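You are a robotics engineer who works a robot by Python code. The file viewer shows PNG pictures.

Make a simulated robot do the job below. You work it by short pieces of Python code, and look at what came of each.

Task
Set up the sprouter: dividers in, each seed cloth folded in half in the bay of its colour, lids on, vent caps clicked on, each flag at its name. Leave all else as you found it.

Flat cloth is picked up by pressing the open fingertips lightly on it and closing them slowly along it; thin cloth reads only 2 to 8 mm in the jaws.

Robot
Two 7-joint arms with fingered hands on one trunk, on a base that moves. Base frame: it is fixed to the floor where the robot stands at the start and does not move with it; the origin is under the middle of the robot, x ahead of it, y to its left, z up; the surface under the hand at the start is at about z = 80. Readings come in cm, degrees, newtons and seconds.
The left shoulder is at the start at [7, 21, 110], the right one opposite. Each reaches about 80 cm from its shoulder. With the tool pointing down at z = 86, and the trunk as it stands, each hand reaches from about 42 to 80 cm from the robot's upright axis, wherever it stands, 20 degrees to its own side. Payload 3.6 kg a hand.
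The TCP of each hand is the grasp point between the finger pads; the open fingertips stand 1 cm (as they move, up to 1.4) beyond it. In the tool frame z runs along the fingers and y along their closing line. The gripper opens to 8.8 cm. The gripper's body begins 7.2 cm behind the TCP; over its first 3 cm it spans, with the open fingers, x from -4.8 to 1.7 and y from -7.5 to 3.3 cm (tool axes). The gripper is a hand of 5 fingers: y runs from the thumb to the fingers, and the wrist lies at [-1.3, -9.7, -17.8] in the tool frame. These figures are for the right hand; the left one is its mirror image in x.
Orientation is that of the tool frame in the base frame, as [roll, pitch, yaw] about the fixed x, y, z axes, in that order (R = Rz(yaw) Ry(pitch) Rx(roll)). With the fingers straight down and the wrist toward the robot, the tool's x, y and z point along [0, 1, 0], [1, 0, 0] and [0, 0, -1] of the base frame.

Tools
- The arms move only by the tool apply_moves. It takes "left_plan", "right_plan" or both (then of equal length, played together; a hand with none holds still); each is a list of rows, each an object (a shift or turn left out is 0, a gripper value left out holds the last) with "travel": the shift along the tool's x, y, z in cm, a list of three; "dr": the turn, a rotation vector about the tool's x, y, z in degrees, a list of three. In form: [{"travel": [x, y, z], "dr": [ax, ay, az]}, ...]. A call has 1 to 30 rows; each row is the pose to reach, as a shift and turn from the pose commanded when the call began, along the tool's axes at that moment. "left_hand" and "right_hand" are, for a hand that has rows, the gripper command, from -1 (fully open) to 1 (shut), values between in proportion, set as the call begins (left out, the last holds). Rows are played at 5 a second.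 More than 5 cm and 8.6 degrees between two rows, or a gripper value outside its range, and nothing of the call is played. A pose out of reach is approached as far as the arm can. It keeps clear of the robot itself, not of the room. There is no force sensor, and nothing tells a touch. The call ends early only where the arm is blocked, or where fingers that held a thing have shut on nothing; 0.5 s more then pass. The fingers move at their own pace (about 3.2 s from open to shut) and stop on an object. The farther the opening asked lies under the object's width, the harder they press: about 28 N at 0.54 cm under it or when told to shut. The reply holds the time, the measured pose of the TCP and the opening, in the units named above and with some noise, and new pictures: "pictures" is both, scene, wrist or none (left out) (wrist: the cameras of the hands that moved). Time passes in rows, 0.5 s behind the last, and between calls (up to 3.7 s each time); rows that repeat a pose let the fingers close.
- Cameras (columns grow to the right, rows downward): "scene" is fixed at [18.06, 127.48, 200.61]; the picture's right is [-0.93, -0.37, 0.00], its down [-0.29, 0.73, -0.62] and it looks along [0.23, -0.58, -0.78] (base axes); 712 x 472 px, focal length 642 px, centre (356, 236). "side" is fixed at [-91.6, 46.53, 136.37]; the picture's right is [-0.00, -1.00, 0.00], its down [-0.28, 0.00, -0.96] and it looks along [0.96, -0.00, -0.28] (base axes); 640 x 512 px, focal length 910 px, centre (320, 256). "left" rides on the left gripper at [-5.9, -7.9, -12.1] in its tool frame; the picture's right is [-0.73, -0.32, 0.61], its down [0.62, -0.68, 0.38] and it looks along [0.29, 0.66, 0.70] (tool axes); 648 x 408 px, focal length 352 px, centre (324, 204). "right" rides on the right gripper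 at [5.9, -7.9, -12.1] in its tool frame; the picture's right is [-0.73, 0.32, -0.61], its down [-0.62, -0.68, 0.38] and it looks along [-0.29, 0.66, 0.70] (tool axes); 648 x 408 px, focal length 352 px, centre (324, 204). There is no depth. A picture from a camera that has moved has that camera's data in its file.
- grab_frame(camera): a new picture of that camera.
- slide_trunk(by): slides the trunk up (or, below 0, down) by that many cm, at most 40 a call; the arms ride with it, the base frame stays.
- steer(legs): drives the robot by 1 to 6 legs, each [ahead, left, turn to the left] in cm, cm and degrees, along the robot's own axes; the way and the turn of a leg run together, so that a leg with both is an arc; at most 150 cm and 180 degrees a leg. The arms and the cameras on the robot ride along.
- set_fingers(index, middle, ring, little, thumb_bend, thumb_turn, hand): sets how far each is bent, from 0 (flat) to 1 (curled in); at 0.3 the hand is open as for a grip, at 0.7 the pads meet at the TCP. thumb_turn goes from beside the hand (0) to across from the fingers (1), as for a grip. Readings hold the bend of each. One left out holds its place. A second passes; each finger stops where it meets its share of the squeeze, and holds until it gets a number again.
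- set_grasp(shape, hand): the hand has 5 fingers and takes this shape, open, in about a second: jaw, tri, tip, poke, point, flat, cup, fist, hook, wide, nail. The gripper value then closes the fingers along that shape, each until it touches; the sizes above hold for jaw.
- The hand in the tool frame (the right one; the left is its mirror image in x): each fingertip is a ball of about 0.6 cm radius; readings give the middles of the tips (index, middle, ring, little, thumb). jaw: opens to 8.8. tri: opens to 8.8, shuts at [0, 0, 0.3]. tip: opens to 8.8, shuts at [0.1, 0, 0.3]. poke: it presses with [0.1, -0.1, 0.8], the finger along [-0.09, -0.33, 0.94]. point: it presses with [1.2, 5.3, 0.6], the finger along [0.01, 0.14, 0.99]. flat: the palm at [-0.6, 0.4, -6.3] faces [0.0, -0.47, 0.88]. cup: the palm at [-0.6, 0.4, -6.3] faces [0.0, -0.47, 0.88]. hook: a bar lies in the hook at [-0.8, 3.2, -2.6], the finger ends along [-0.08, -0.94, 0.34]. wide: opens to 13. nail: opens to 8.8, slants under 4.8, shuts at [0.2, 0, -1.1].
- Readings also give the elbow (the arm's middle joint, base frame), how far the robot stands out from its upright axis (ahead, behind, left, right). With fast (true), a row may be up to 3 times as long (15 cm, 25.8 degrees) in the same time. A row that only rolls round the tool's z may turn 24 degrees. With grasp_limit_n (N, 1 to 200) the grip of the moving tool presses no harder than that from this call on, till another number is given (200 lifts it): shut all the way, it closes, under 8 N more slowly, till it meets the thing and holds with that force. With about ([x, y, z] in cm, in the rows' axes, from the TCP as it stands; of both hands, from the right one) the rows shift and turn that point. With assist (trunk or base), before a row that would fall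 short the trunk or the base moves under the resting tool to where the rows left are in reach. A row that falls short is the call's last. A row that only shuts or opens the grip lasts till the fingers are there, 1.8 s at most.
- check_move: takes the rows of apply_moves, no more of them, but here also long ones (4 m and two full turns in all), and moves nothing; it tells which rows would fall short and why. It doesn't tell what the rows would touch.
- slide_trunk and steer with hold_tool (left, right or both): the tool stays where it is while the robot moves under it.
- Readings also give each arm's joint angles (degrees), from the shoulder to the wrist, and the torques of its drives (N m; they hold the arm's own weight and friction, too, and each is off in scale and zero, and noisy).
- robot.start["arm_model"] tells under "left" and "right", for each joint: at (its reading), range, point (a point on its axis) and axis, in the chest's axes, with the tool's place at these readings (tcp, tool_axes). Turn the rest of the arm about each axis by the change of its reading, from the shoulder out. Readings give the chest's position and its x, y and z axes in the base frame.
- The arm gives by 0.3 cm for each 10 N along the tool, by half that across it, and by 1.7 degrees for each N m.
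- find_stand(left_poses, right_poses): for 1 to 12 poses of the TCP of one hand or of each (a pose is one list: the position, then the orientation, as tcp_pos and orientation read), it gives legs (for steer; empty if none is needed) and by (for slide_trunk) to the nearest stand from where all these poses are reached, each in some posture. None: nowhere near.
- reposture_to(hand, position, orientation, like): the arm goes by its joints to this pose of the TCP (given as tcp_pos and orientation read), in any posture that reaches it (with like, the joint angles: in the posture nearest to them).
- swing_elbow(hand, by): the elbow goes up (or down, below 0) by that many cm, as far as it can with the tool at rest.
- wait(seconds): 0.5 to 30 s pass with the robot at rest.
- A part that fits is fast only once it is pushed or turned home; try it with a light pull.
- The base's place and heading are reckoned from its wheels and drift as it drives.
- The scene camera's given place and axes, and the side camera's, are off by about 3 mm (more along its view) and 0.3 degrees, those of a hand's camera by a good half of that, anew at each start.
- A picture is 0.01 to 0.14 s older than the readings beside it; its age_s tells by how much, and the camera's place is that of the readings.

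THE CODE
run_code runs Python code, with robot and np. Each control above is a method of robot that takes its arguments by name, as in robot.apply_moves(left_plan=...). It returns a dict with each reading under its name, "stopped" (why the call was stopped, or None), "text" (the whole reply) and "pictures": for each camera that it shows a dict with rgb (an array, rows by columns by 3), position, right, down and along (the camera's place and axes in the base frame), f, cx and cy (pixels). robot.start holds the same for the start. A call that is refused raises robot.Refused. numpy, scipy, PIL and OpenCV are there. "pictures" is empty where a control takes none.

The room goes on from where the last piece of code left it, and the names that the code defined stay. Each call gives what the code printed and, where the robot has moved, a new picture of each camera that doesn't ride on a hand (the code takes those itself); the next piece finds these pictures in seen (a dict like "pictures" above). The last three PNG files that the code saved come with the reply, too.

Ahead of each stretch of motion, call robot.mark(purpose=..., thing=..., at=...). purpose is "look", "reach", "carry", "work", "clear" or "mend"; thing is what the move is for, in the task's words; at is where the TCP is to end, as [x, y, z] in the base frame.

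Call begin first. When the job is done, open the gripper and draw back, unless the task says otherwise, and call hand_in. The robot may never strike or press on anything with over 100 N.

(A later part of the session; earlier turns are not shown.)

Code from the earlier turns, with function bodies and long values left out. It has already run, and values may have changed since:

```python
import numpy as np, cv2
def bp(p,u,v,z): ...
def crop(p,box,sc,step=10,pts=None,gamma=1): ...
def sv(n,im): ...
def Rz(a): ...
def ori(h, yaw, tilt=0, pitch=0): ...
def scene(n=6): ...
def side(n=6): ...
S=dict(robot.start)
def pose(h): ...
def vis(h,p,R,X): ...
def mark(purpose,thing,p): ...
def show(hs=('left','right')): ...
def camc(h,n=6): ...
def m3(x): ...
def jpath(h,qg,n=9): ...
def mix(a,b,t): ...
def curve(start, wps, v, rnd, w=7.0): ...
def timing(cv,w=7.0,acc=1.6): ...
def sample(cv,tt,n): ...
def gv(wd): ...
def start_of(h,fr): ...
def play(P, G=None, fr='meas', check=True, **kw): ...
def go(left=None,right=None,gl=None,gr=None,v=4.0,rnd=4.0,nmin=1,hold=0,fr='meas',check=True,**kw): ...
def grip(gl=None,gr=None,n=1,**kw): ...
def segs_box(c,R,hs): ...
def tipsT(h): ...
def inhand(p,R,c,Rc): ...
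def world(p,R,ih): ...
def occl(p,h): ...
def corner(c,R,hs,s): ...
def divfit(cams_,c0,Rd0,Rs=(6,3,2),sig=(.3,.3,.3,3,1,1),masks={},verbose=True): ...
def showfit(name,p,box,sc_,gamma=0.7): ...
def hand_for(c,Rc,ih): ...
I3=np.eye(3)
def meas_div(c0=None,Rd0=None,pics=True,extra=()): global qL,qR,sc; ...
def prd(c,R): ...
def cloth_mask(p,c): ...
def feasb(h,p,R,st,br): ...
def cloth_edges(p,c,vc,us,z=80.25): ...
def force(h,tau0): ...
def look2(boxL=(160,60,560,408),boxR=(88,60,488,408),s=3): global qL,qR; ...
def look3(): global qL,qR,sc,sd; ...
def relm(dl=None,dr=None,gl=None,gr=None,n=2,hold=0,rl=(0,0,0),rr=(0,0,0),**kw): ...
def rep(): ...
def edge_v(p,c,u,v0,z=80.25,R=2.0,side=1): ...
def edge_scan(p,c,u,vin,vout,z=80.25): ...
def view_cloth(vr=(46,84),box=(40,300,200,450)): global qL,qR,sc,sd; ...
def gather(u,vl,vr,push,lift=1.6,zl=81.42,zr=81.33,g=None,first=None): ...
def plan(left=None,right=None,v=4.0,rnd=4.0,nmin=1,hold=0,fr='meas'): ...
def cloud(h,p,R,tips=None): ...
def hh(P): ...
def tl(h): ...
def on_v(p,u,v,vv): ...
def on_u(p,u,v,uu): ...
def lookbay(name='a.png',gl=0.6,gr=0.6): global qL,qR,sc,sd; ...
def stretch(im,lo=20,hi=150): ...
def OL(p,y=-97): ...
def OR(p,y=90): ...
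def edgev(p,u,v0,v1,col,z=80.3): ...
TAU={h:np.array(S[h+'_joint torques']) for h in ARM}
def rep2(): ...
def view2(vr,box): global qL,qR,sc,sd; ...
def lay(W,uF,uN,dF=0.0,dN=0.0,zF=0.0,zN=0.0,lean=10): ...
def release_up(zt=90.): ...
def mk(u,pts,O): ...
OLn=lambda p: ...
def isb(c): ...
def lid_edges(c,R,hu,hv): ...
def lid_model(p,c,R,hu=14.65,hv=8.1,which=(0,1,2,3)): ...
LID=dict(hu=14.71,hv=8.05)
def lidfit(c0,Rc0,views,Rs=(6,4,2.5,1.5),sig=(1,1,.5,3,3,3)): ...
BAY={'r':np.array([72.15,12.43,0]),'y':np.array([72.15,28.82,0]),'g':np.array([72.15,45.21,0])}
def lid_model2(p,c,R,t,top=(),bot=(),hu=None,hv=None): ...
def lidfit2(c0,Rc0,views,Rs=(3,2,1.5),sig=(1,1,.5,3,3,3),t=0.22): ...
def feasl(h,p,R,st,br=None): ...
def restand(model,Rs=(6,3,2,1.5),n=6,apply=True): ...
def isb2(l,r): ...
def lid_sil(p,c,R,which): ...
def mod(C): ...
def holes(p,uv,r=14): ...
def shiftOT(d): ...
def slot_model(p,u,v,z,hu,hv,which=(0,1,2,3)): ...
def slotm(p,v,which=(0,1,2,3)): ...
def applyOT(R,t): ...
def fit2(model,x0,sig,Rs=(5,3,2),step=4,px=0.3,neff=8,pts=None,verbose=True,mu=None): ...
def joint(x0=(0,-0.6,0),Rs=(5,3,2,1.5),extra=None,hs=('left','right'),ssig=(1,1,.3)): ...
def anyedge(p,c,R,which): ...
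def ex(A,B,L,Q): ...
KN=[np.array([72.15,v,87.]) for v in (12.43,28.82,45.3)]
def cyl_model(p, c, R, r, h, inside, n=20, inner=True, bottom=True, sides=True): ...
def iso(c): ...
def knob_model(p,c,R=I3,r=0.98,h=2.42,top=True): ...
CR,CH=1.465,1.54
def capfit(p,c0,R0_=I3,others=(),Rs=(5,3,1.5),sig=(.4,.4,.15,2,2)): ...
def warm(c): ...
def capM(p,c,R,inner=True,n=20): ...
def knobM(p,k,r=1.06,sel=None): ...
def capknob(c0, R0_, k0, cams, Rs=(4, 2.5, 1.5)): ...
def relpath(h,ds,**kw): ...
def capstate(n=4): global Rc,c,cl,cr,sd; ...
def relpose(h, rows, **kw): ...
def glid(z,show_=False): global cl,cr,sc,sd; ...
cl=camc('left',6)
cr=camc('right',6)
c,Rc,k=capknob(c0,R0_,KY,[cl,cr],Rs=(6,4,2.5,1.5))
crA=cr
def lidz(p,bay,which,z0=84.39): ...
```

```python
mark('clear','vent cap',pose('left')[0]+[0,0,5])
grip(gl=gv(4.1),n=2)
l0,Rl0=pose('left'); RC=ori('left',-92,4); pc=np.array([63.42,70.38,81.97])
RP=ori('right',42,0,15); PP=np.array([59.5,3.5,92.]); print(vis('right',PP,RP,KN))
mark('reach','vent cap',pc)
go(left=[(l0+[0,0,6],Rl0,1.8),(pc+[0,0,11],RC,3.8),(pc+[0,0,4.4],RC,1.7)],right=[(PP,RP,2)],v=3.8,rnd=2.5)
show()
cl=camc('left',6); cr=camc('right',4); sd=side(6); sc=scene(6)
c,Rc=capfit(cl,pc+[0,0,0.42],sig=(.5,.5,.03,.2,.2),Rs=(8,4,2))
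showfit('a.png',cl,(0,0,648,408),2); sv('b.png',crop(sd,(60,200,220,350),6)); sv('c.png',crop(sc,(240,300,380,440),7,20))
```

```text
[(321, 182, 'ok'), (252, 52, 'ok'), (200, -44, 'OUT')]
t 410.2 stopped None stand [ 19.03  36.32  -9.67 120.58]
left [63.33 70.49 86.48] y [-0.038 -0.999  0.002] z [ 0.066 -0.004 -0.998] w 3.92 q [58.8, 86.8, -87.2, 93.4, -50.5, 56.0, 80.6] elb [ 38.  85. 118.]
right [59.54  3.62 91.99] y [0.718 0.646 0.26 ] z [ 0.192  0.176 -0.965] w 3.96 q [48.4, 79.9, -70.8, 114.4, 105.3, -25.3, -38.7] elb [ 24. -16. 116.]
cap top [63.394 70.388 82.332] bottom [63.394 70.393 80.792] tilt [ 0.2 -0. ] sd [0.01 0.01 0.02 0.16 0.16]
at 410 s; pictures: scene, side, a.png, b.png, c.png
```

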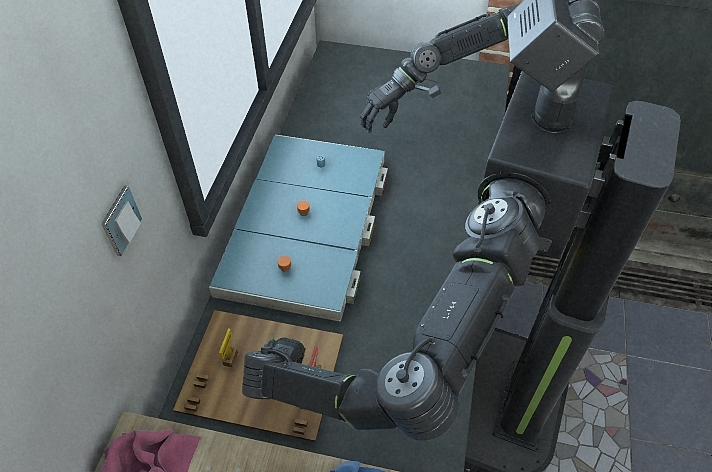

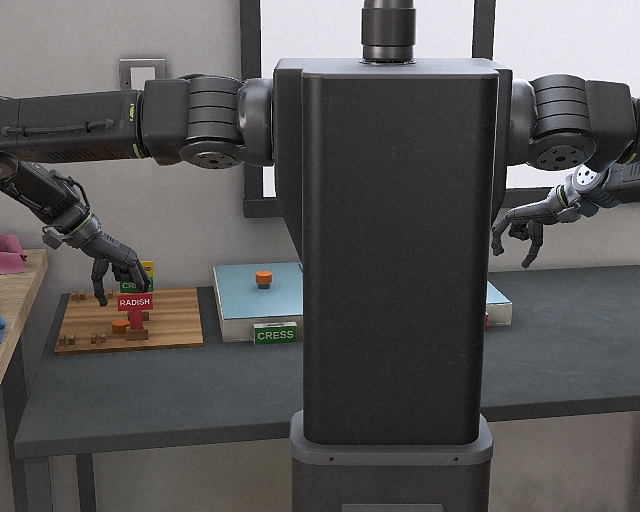

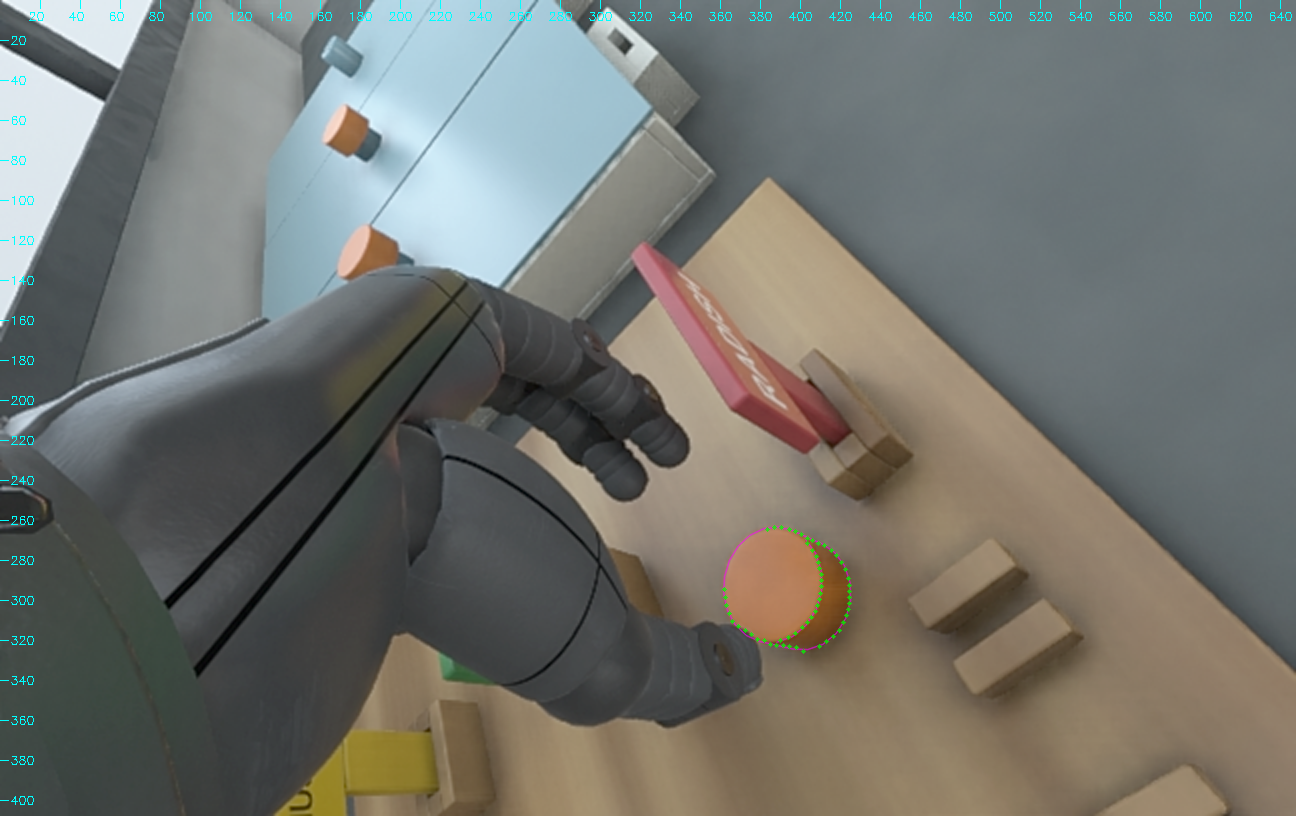

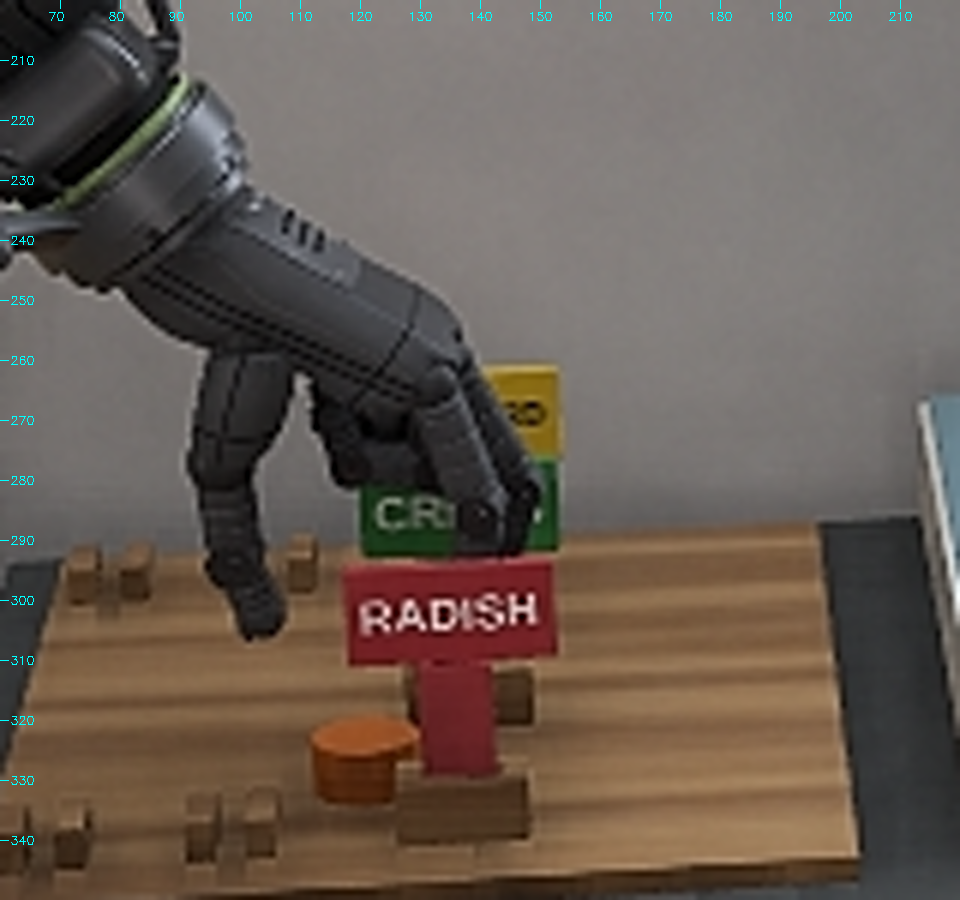

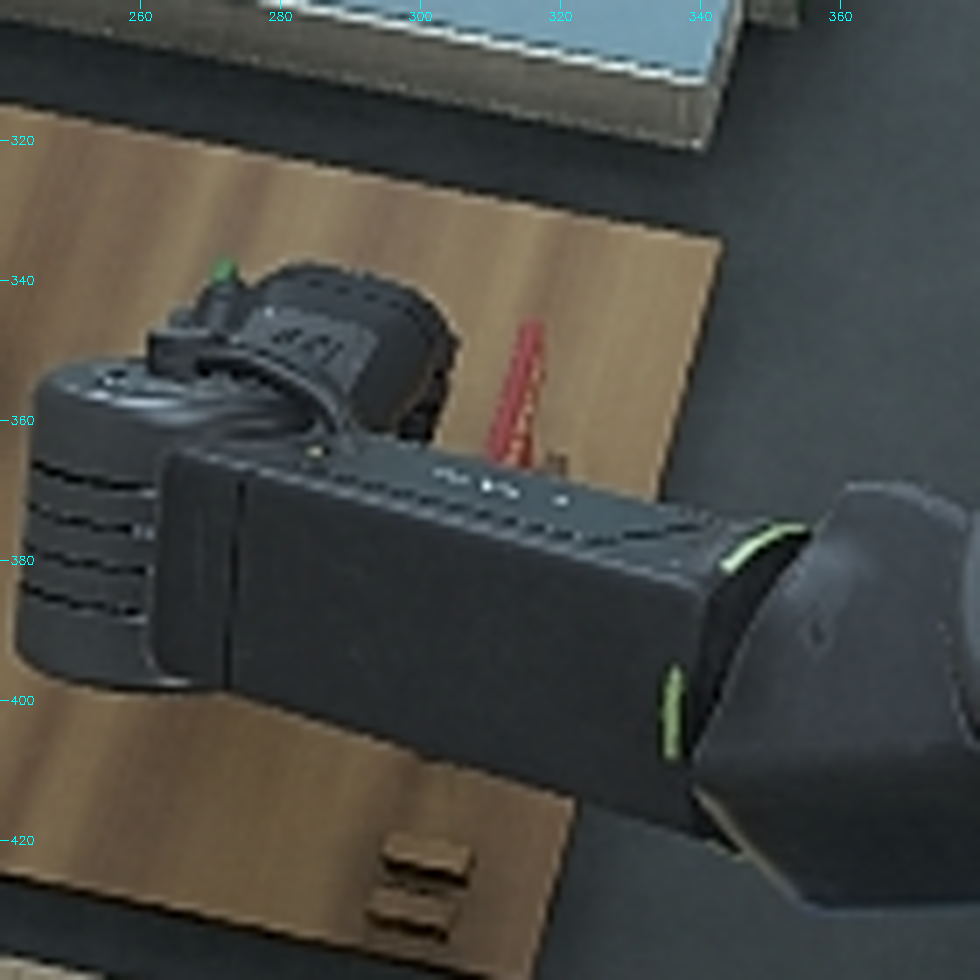

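```python
clF3=cl
print('red top back',bp(cl,366,204,88.6),bp(cl,316,128,88.6),'green',bp(cl,221,329,88.6),bp(cl,222,339,88.6))
p0,R_=pose('left'); d=np.array([63.37,70.42,81.95])-p0
mark('reach','vent cap',p0+d)
relpath('left',[d*f for f in (0.2,0.45,0.68,0.87,1.0)])
show(('left',))
grip(gl=1,n=3,grasp_limit_n=14)
print(S['left_grip_width'],S['left_fingertips'])
cl=camc('left',4); sd=side(4)
c,Rc=capfit(cl,np.array([63.39,70.35,82.35]),sig=(.3,.3,.03,1,1))
showfit('a.png',cl,(0,0,648,408),2); sv('b.png',crop(sd,(60,220,200,350),6))
```

```text
red top back [59.80913509 70.47551518 88.6       ] [59.82101593 65.05944036 88.6       ] green [68.66486399 69.96347679 88.6       ] [68.71066338 70.42825576 88.6       ]
t 411.5 stopped None stand [ 19.03  36.32  -9.67 120.58]
left [63.42 70.44 82.01] y [-0.038 -0.999  0.002] z [ 0.064 -0.004 -0.998] w 3.92 q [54.4, 82.2, -88.9, 88.0, -47.6, 51.9, 74.8] elb [ 40.  84. 117.]
2.12 [[-0.82, 1.8, 0.34], [0.73, 1.72, 0.28], [2.1, -0.61, -5.28], [3.1, -0.54, -5.7], [-0.02, -1.72, 0.21]]
cap top [63.326 70.057 82.345] bottom [63.374 70.047 80.806] tilt [-0.4 -1.8] sd [0.01 0.02 0.03 0.32 0.24]
at 414 s; pictures: scene, side, a.png, b.png
```

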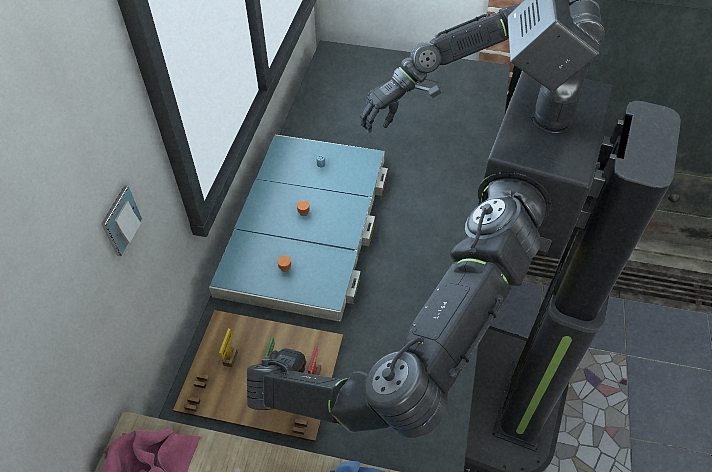

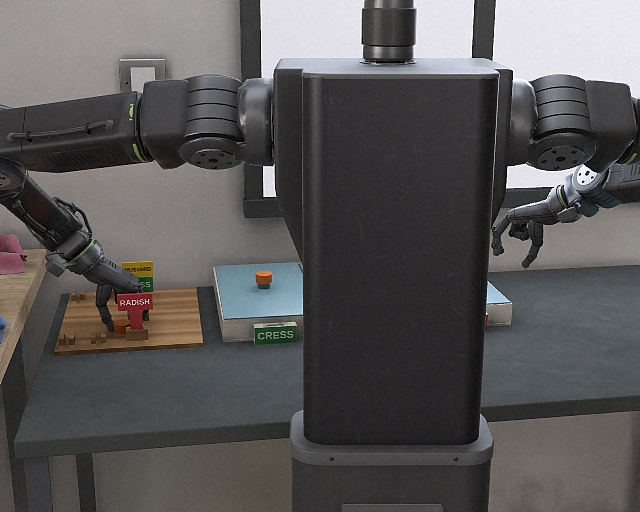

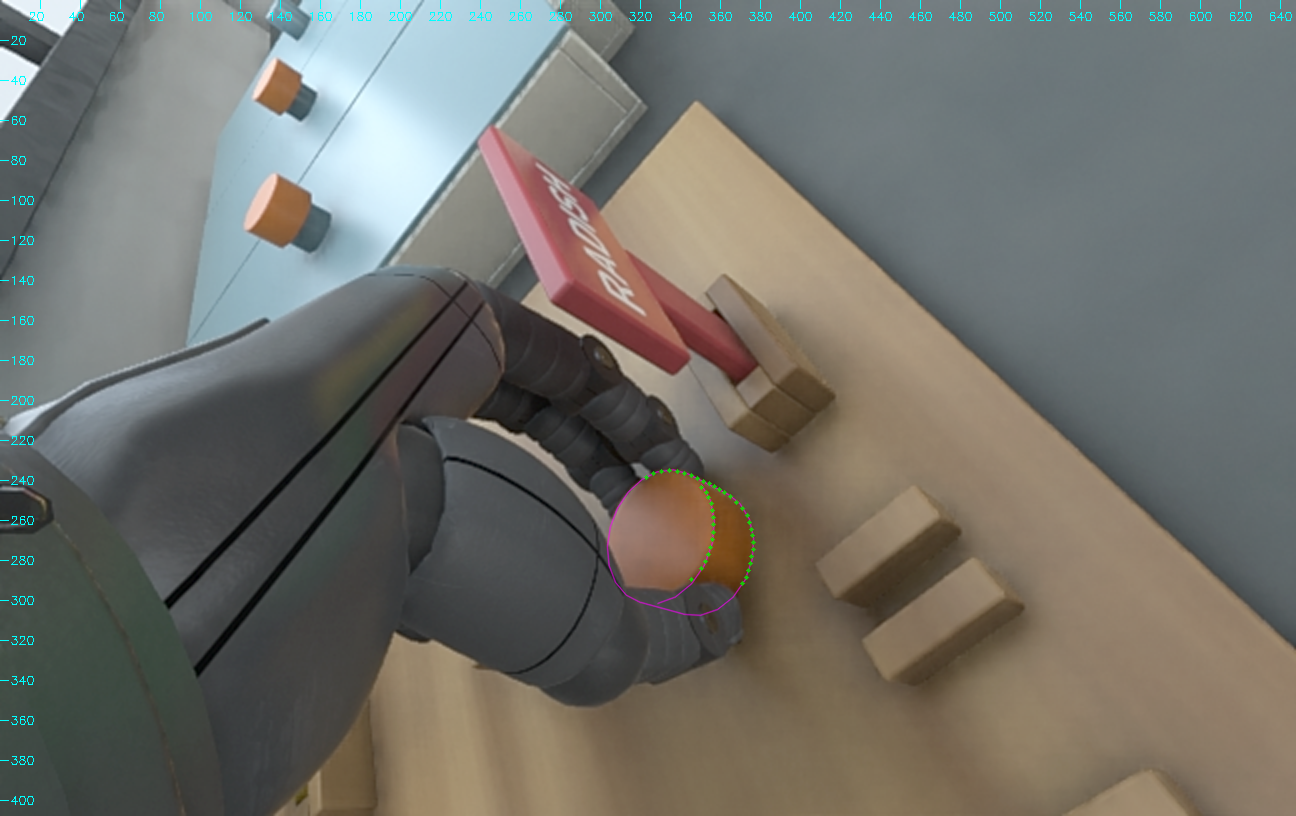

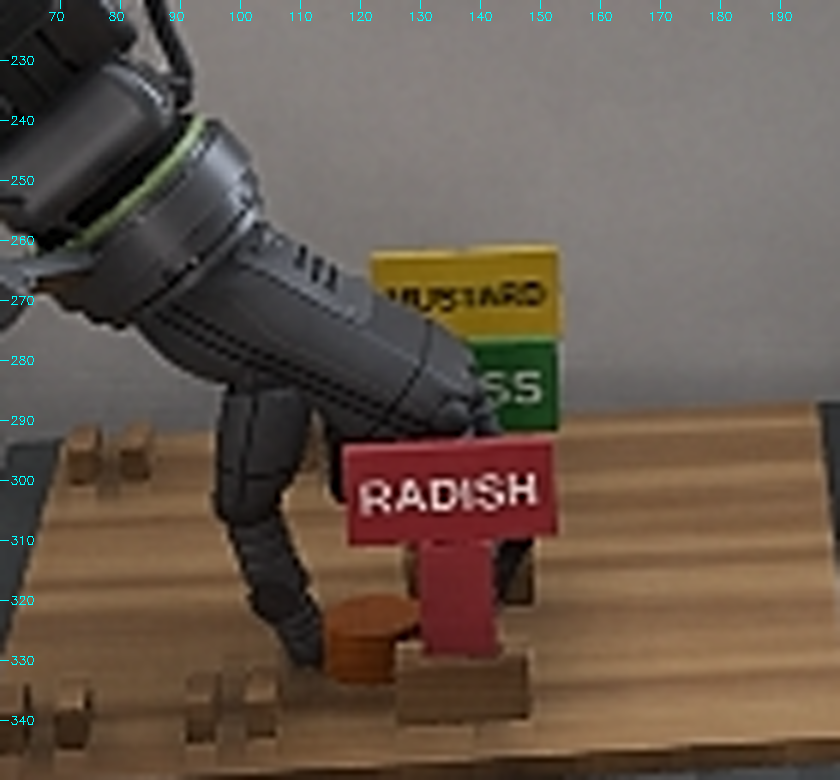

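```python
clF4=cl
p0,R_=pose('left'); IC=inhand(p0,R_,c,I3)
KR=np.array([72.13,12.36,86.83])
pt,Rt=hand_for(KR+[0,0,CH+1.3],I3,IC)
P=plan(left=[(p0+[0,0,11],R_,2.4),(pt+[-0.5,4,2.6],Rt,4),(pt,Rt,1.3)],v=4,rnd=3); print(hh({'left':P['left'],'right':[pose('right')]*len(P['left'])}).min())
mark('carry','vent cap',pt)
play(P)
show(('left',)); print(S['left_fingertips'])
cl=camc('left',6); cr=camc('right',6); sc=scene(8)
c0,R0_=world(*pose('left'),IC)
capknob(c0,R0_,KR,[cl]); c,Rc,k=capknob(c0,R0_,KR,[cl,cr],Rs=(6,4,2.5,1.5))
showfit('a.png',cl,(280,220,440,360),7); showfit('b.png',cr,(270,120,380,230),9)
```

```text
7.5
t 419.0 stopped None stand [ 19.03  36.32  -9.67 120.45]
left [72.35 12.59 89.11] y [-0.036 -0.999 -0.002] z [ 0.068 -0.001 -0.998] w 2.16 q [73.8, -1.1, -88.5, 53.0, -86.2, 48.0, 143.2] elb [ 58.  47. 112.]
[[-0.69, 1.74, 0.3], [0.73, 1.72, 0.28], [2.15, -0.39, -5.48], [3.1, -0.52, -5.91], [0.06, -1.87, 0.18]]
cap top [72.34 12.37 89.64] tilt [ 2.6 -0.3] knob [72.17 12.32 86.96] bottom-knob [0.18 0.12 1.15] sd [0.01 0.02 0.03 0.28 0.25 0.01 0.02 0.03] []
cap top [72.34 12.37 89.64] tilt [ 2.5 -0.1] knob [72.14 12.36 86.9 ] bottom-knob [0.21 0.07 1.2 ] sd [0.01 0.01 0.02 0.24 0.21 0.01 0.01 0.02] [-0.04  0.04 -0.13]
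at 419 s; pictures: scene, side, a.png, b.png
```

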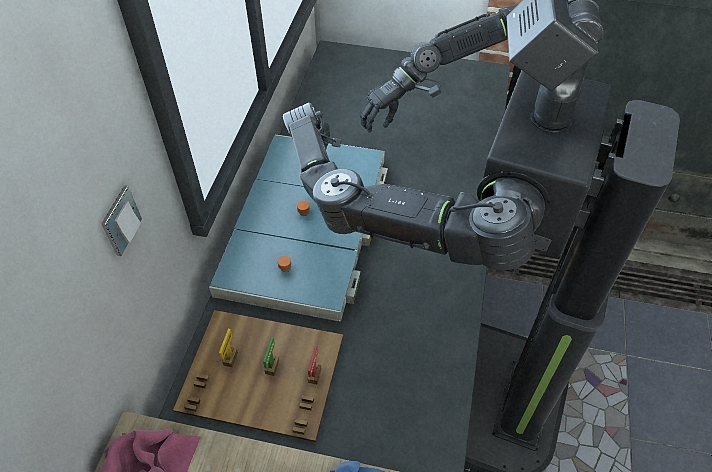

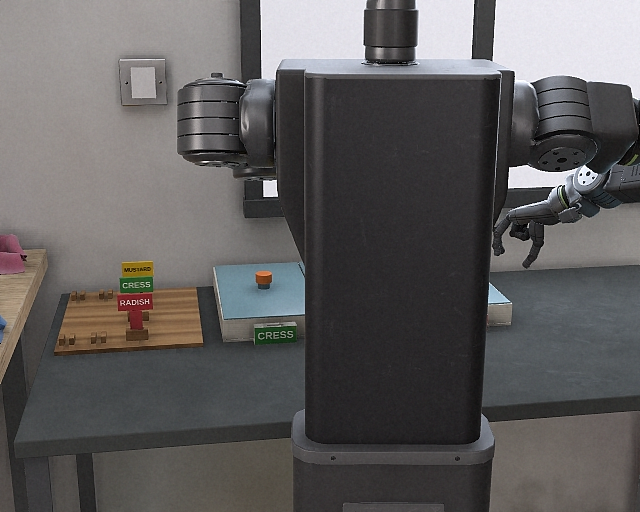

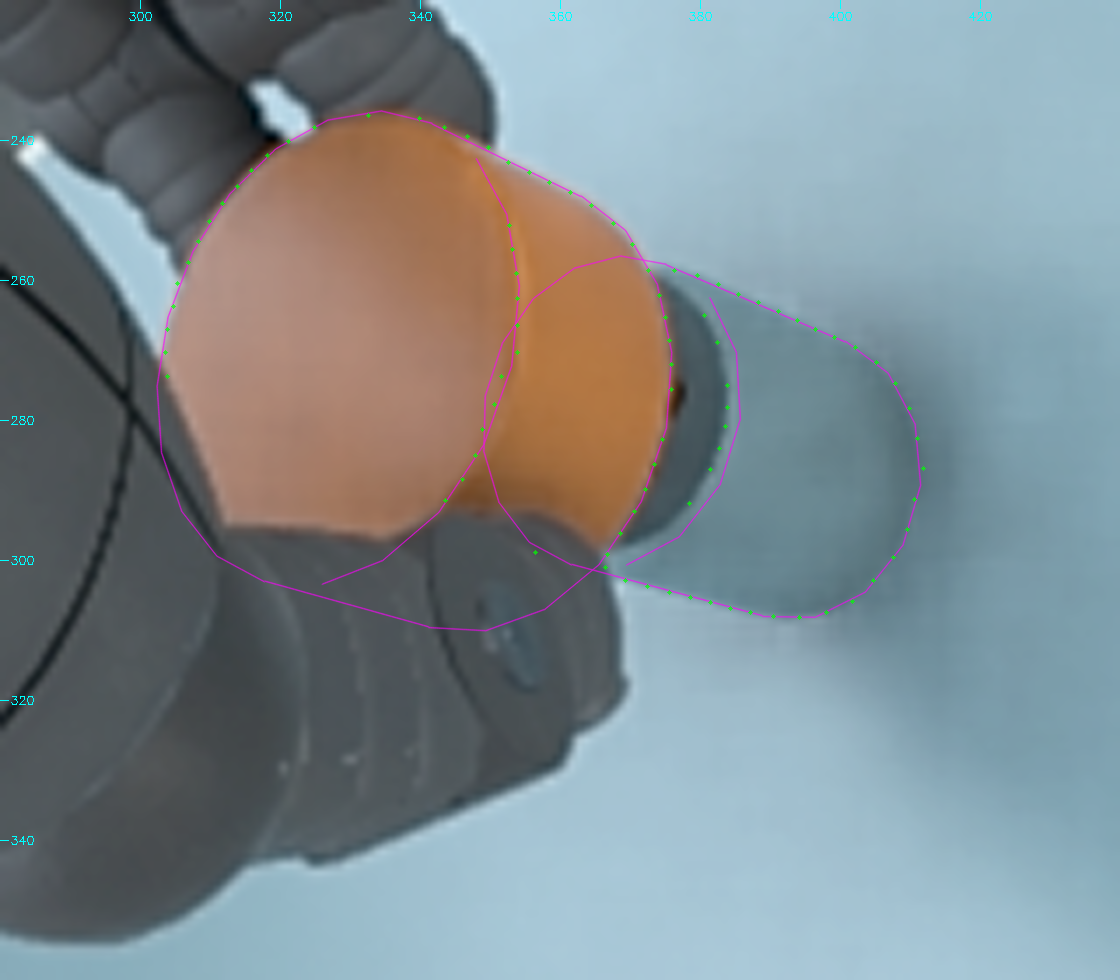

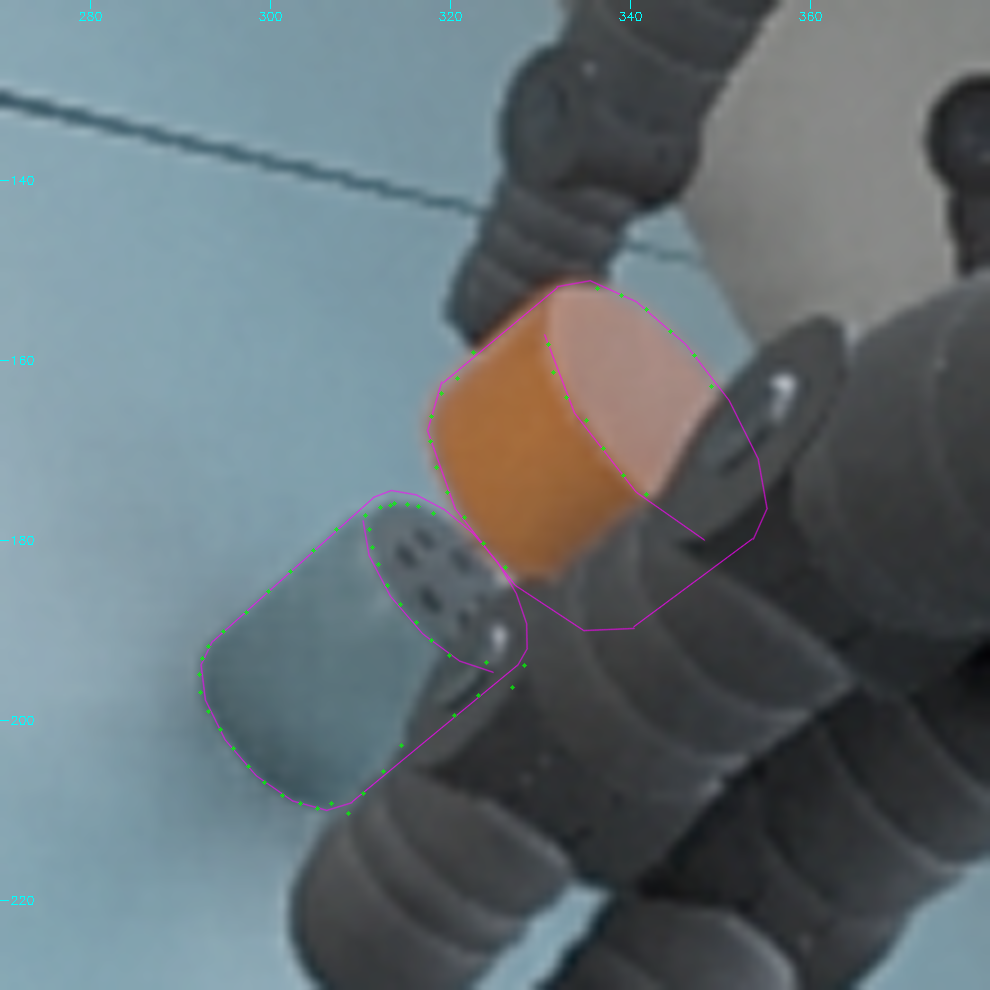

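```python
IC=inhand(*pose('left'),c,Rc)
mark('work','vent cap',pose('left')[0]+[-0.19,-0.05,-2.9])
relpose('left',[((-0.12,-0.03,-0.4),(-1.3,0,0)),((-0.19,-0.045,-0.8),(-2,0,0)),((-0.19,-0.045,-1.02),(-2,0,0))])
TAU['left']=np.array(S['left_joint torques'])
cl=camc('left',6); cr=camc('right',6)
c,Rc,k=capknob(*world(*pose('left'),IC),k,[cl,cr]); e=c-CH*Rc[:,2]-k; IC=inhand(*pose('left'),c,Rc)
if np.linalg.norm(e[:2])<0.16:
    relpath('left',[(-e[0],-e[1],-e[2]+z) for z in (0.05,-0.25,-0.55,-0.85)])
    capstate()
    if abs(force('left',TAU['left'])[0][2])<3.5 and c[2]<87.75:
        relpath('left',[(0,0,z) for z in (-0.35,-0.7,-1.05,-1.4,-1.7,-1.95)],left_hand=1,grasp_limit_n=24)
        capstate()
showfit('a.png',cl,(280,220,440,360),7); sv('b.png',crop(cr,(270,120,380,230),9))
```

```text
cap top [72.17 12.48 88.6 ] tilt [ 0.4 -0.5] knob [72.12 12.38 86.89] bottom-knob [0.07 0.12 0.17] sd [0.01 0.02 0.02 0.23 0.2  0.01 0.02 0.03] [-0.07  0.02 -0.09]
tcp [72.11 12.49 87.08] F [-0.3  1.1  1. ] w 2.16 [[-0.69, 1.74, 0.3], [0.77, 1.67, 0.23], [0.03, -1.8, 0.16]]
cap top [72.08 12.24 87.47] tilt [-0.8 -3. ] slip [ 0.   -0.07 -0.12]
tcp [72.04 12.46 86.11] F [-1.3  3.  22.2] w 2.02 [[-0.86, 1.56, 0.25], [0.99, 1.57, 0.28], [0.2, -1.82, 0.21]]
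cap top [72.06 12.17 86.84] tilt [-3.8 -3.4] slip [ 0.05 -0.11  0.21]
at 423 s; pictures: scene, side, a.png, b.png
```

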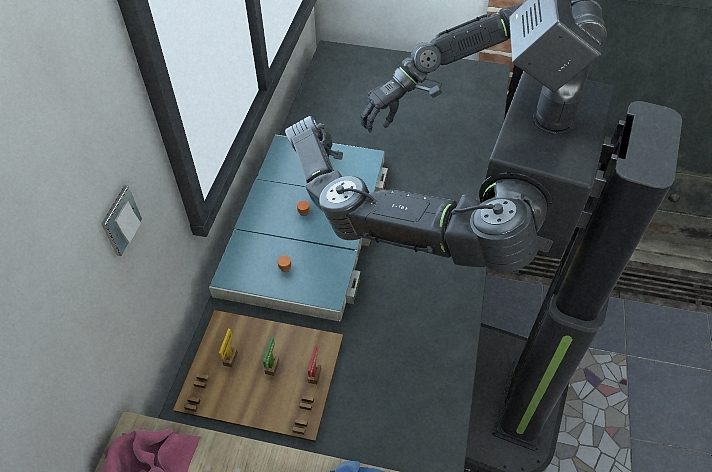

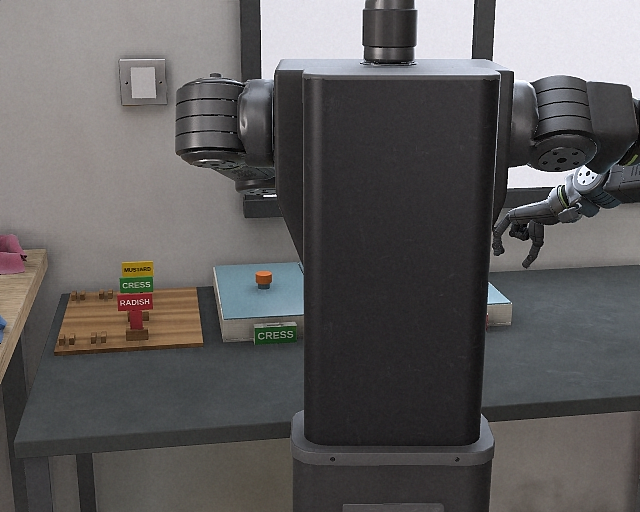

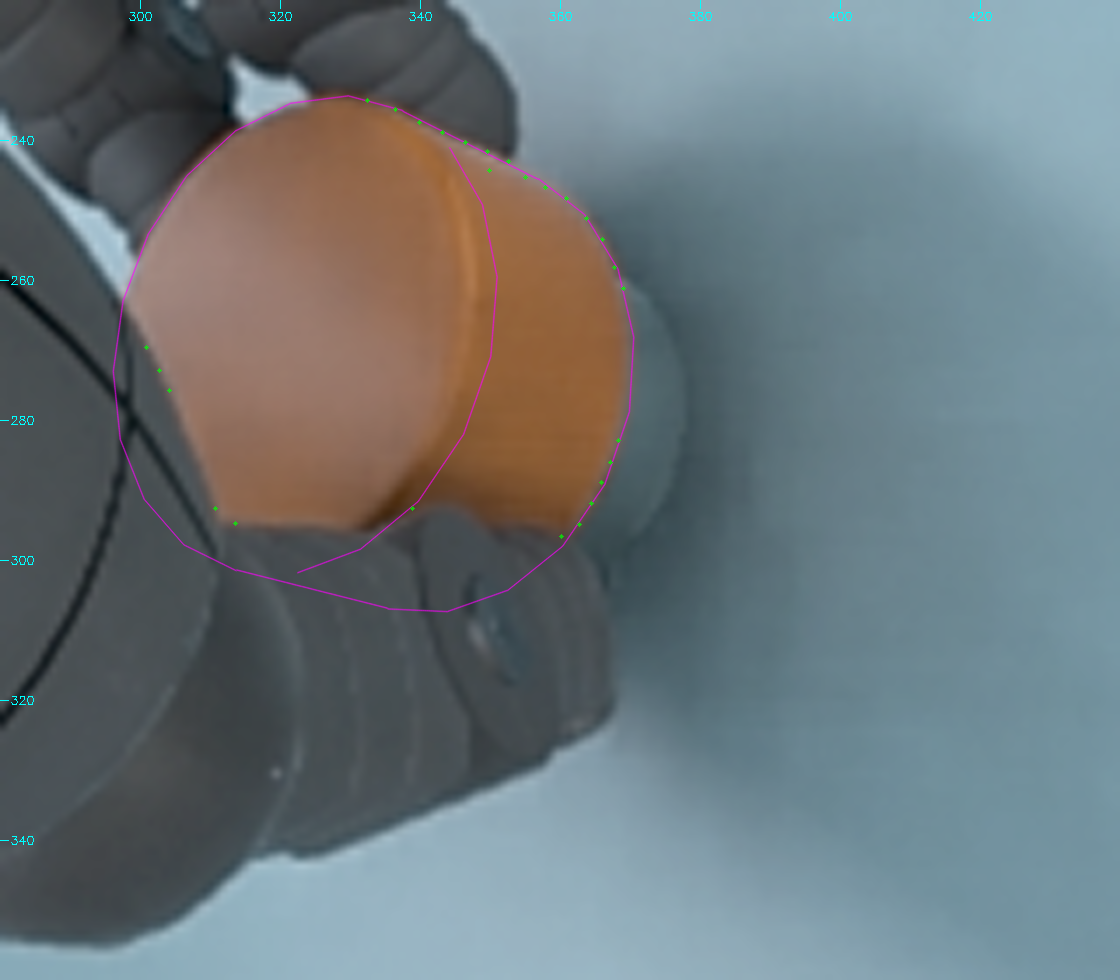

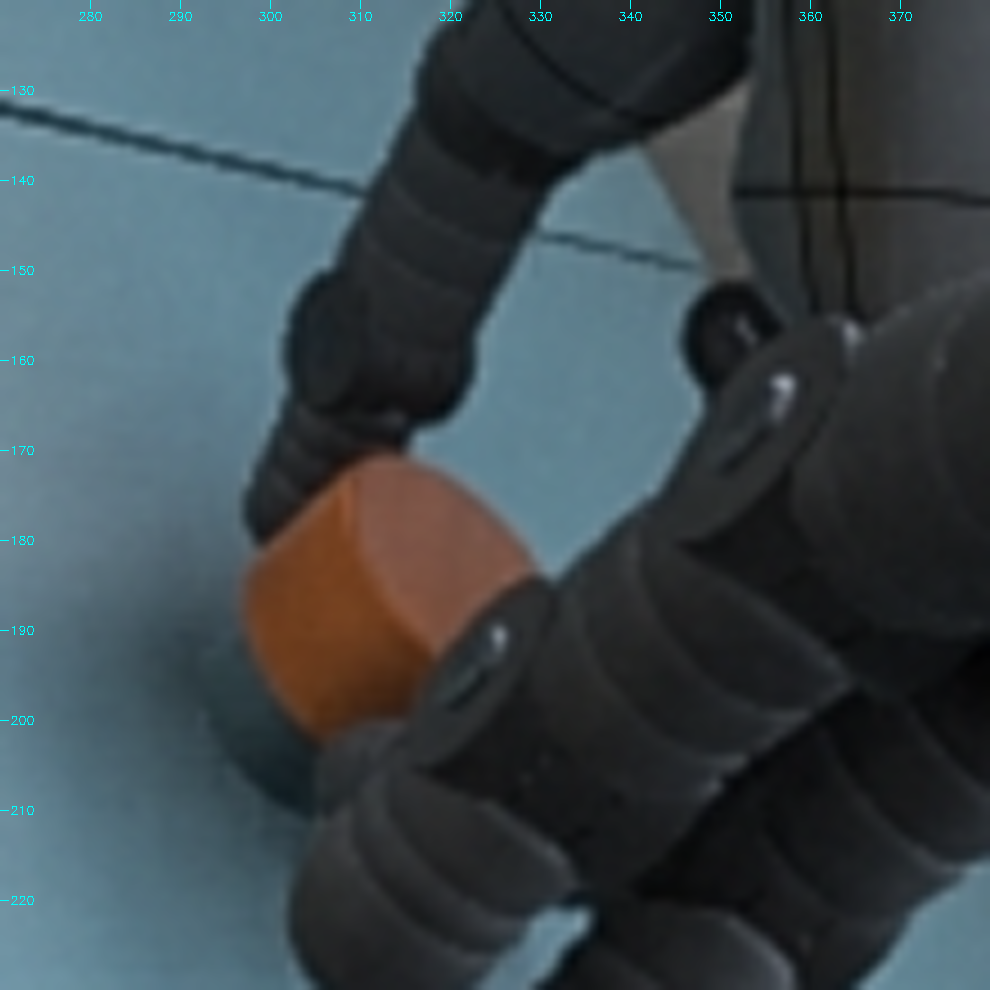

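```python
crA=cr
relpath('left',[(0.02,0.03,z) for z in (0.6,1.1,1.32,1.5)],left_hand=1,grasp_limit_n=13)
capstate()
print(lidz(crA,'r',(0,2,3)),lidz(cr,'r',(0,2,3)))
sv('a.png',np.hstack([crop(crA,(100,60,350,330),3,20),crop(cr,(100,60,350,330),3,20)]))
```

```text
tcp [72.11 12.55 86.53] F [ 0.6 -1.3 -3. ] w 1.87 [[-0.81, 1.66, 0.4], [0.83, 1.76, 0.28], [0.13, -1.85, 0.35]]
cap top [72.13 12.31 87.1 ] tilt [ 1.6 -1.7] slip [ 0.05 -0.06  0.06]
[-0.22  0.01 -0.1   0.51] [-0.14  0.04  0.03  0.31]
at 424 s; pictures: scene, side, a.png
```

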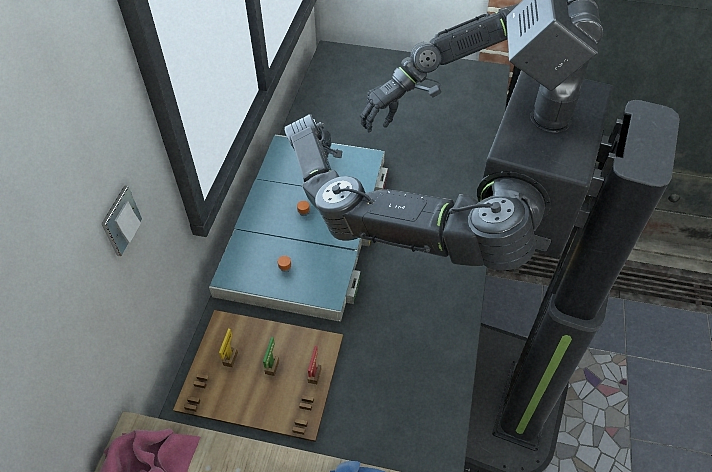

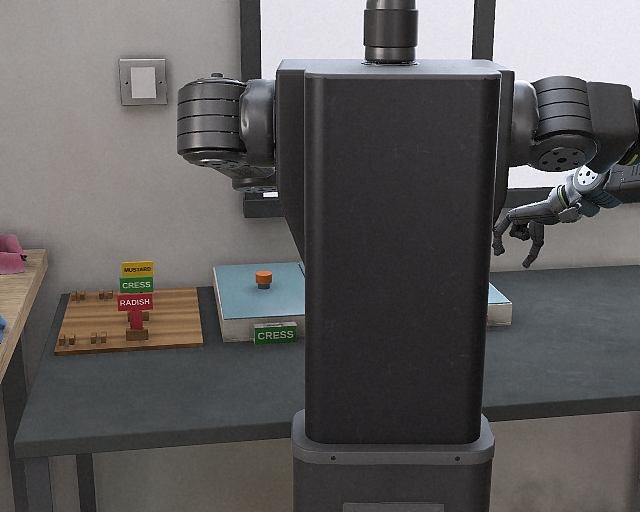

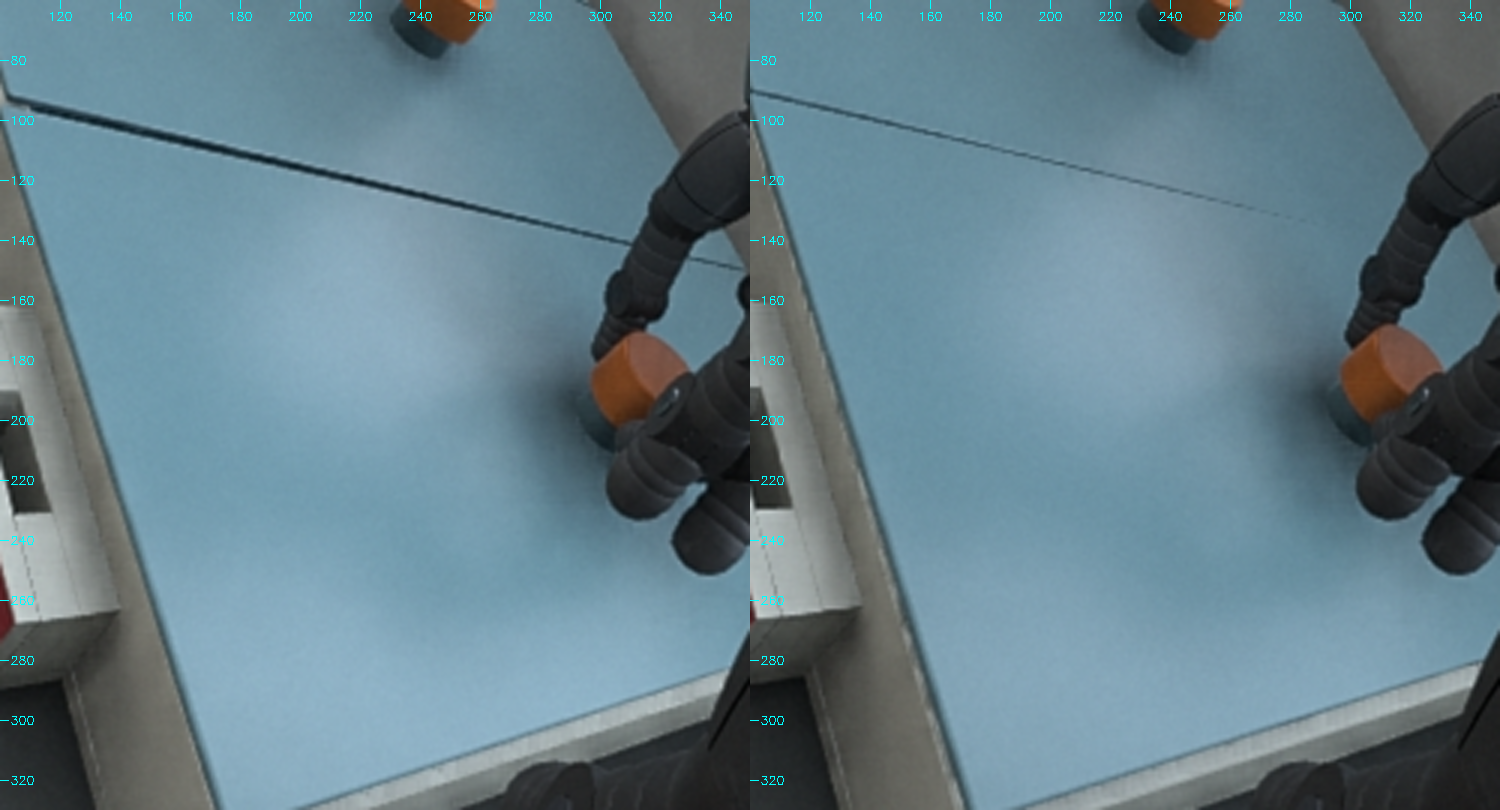

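```python
relpath('left',[(0.0,-0.01,-0.2),(0.0,-0.02,-0.38)])
capstate(); print(lidz(cr,'r',(0,2,3)))
sv('a.png',crop(cr,(0,0,648,408),2,50)); sv('b.png',crop(cl,(0,0,648,408),2,50))
def scan(st,list_):
    print(st)
    for nm,p,y,t,pi in list_: print('  ',nm,y,t,pi,feasl('left',p,ori('left',y,t,pi),st,-1))
for st_ in [(6,36,0,120.6),(5,36,-12,120.6),(8,32,-12,120.6),(5,33,-8,115)]:
    scan(st_,[('Fr',(59.6,67.7,87.6),0,0,0),('Fy',(77.5,67.7,87.6),0,0,0),('Sr',(56.4,12.4,88),0,0,0),('Sy',(56.4,28.8,88),0,0,0),('Sg',(56.4,45.2,88),0,0,0)])
```

```text
tcp [72.11 12.52 86.38] F [0.2 0.8 3.2] w 1.87 [[-0.81, 1.66, 0.4], [0.75, 1.67, 0.4], [0.25, -1.82, 0.34]]
cap top [72.14 12.3  87.02] tilt [ 0.9 -1.8] slip [ 0.05 -0.04  0.13]
[-0.11  0.06 -0.1   0.65]
(6, 36, 0, 120.6)
   Fr 0 0 0 D 42 n 13 m 36 q [ 73  66 -96 103  45 -45  57] e [ 27  84 116]  ev[72 84] ez[96 123]
   Fy 0 0 0 D 58 n 18 m 36 q [ 69  30 -72  38  67 -43  10] e [ 39  70 111]  ev[64 70] ez[106 118]
   Sr 0 0 0 D 57 none
   Sy 0 0 0 D 46 n 8 m 19 q [  96   -1 -125   92   53  -62  113] e [ 43  54 122]  ev[49 58] ez[113 128]
   Sg 0 0 0 D 38 n 8 m 19 q [  93   32 -122  112   38  -62  103] e [ 40  71 121]  ev[65 73] ez[110 128]
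(5, 36, -12, 120.6)
   Fr 0 0 0 D 40 n 6 m 36 q [ 33  83 -58 108  44 -44  57] e [ 27  83 116]  ev[81 83] ez[106 119]
   Fy 0 0 0 D 56 n 15 m 46 q [ 75  53 -95  55  78 -35  23] e [ 40  73 115]  ev[66 73] ez[103 120]
   Sr 0 0 0 D 54 n 6 m 10 q [  85  -11 -114   65   56  -71  103] e [ 43  40 117]  ev[38 42] ez[114 121]
   Sy 0 0 0 D 42 n 6 m 16 q [  98   14 -128  102   50  -65  119] e [ 47  54 123]  ev[50 58] ez[116 127]
   Sg 0 0 0 D 35 n 6 m 16 q [  94   49 -125  120   34  -65  105] e [ 42  71 120]  ev[68 74] ez[112 126]
(8, 32, -12, 120.6)
   Fr 0 0 0 D 39 none
   Fy 0 0 0 D 54 n 14 m 48 q [ 75  61 -97  62  79 -33  23] e [ 41  72 116]  ev[66 72] ez[103 121]
   Sr 0 0 0 D 49 n 7 m 14 q [  97   -9 -127   83   63  -65  119] e [ 47  38 123]  ev[34 41] ez[117 127]
   Sy 0 0 0 D 38 n 5 m 14 q [ 101   19 -132  113   45  -67  125] e [ 50  53 124]  ev[48 56] ez[119 129]
   Sg 0 0 0 D 32 n 6 m 14 q [  89   60 -121  127   28  -67  101] e [ 41  72 119]  ev[69 74] ez[110 124]
(5, 33, -8, 115)
   Fr 0 0 0 D 40 n 6 m 34 q [ 64  84 -79 108  56 -47  46] e [ 25  82 113]  ev[79 82] ez[102 116]
   Fy 0 0 0 D 56 n 16 m 40 q [ 83  49 -97  51  86 -41  14] e [ 39  71 112]  ev[63 71] ez[100 117]
   Sr 0 0 0 D 51 n 6 m 12 q [  97  -11 -117   74   66  -69  104] e [ 43  40 117]  ev[37 42] ez[113 122]
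   Sy 0 0 0 D 40 n 6 m 17 q [ 106   16 -126  107   56  -64  114] e [ 45  54 122]  ev[49 57] ez[117 128]
   Sg 0 0 0 D 34 n 6 m 18 q [ 104   50 -126  123   43  -63   98] e [ 39  71 119]  ev[68 74] ez[110 124]
at 425 s; pictures: scene, side, a.png, b.png
```

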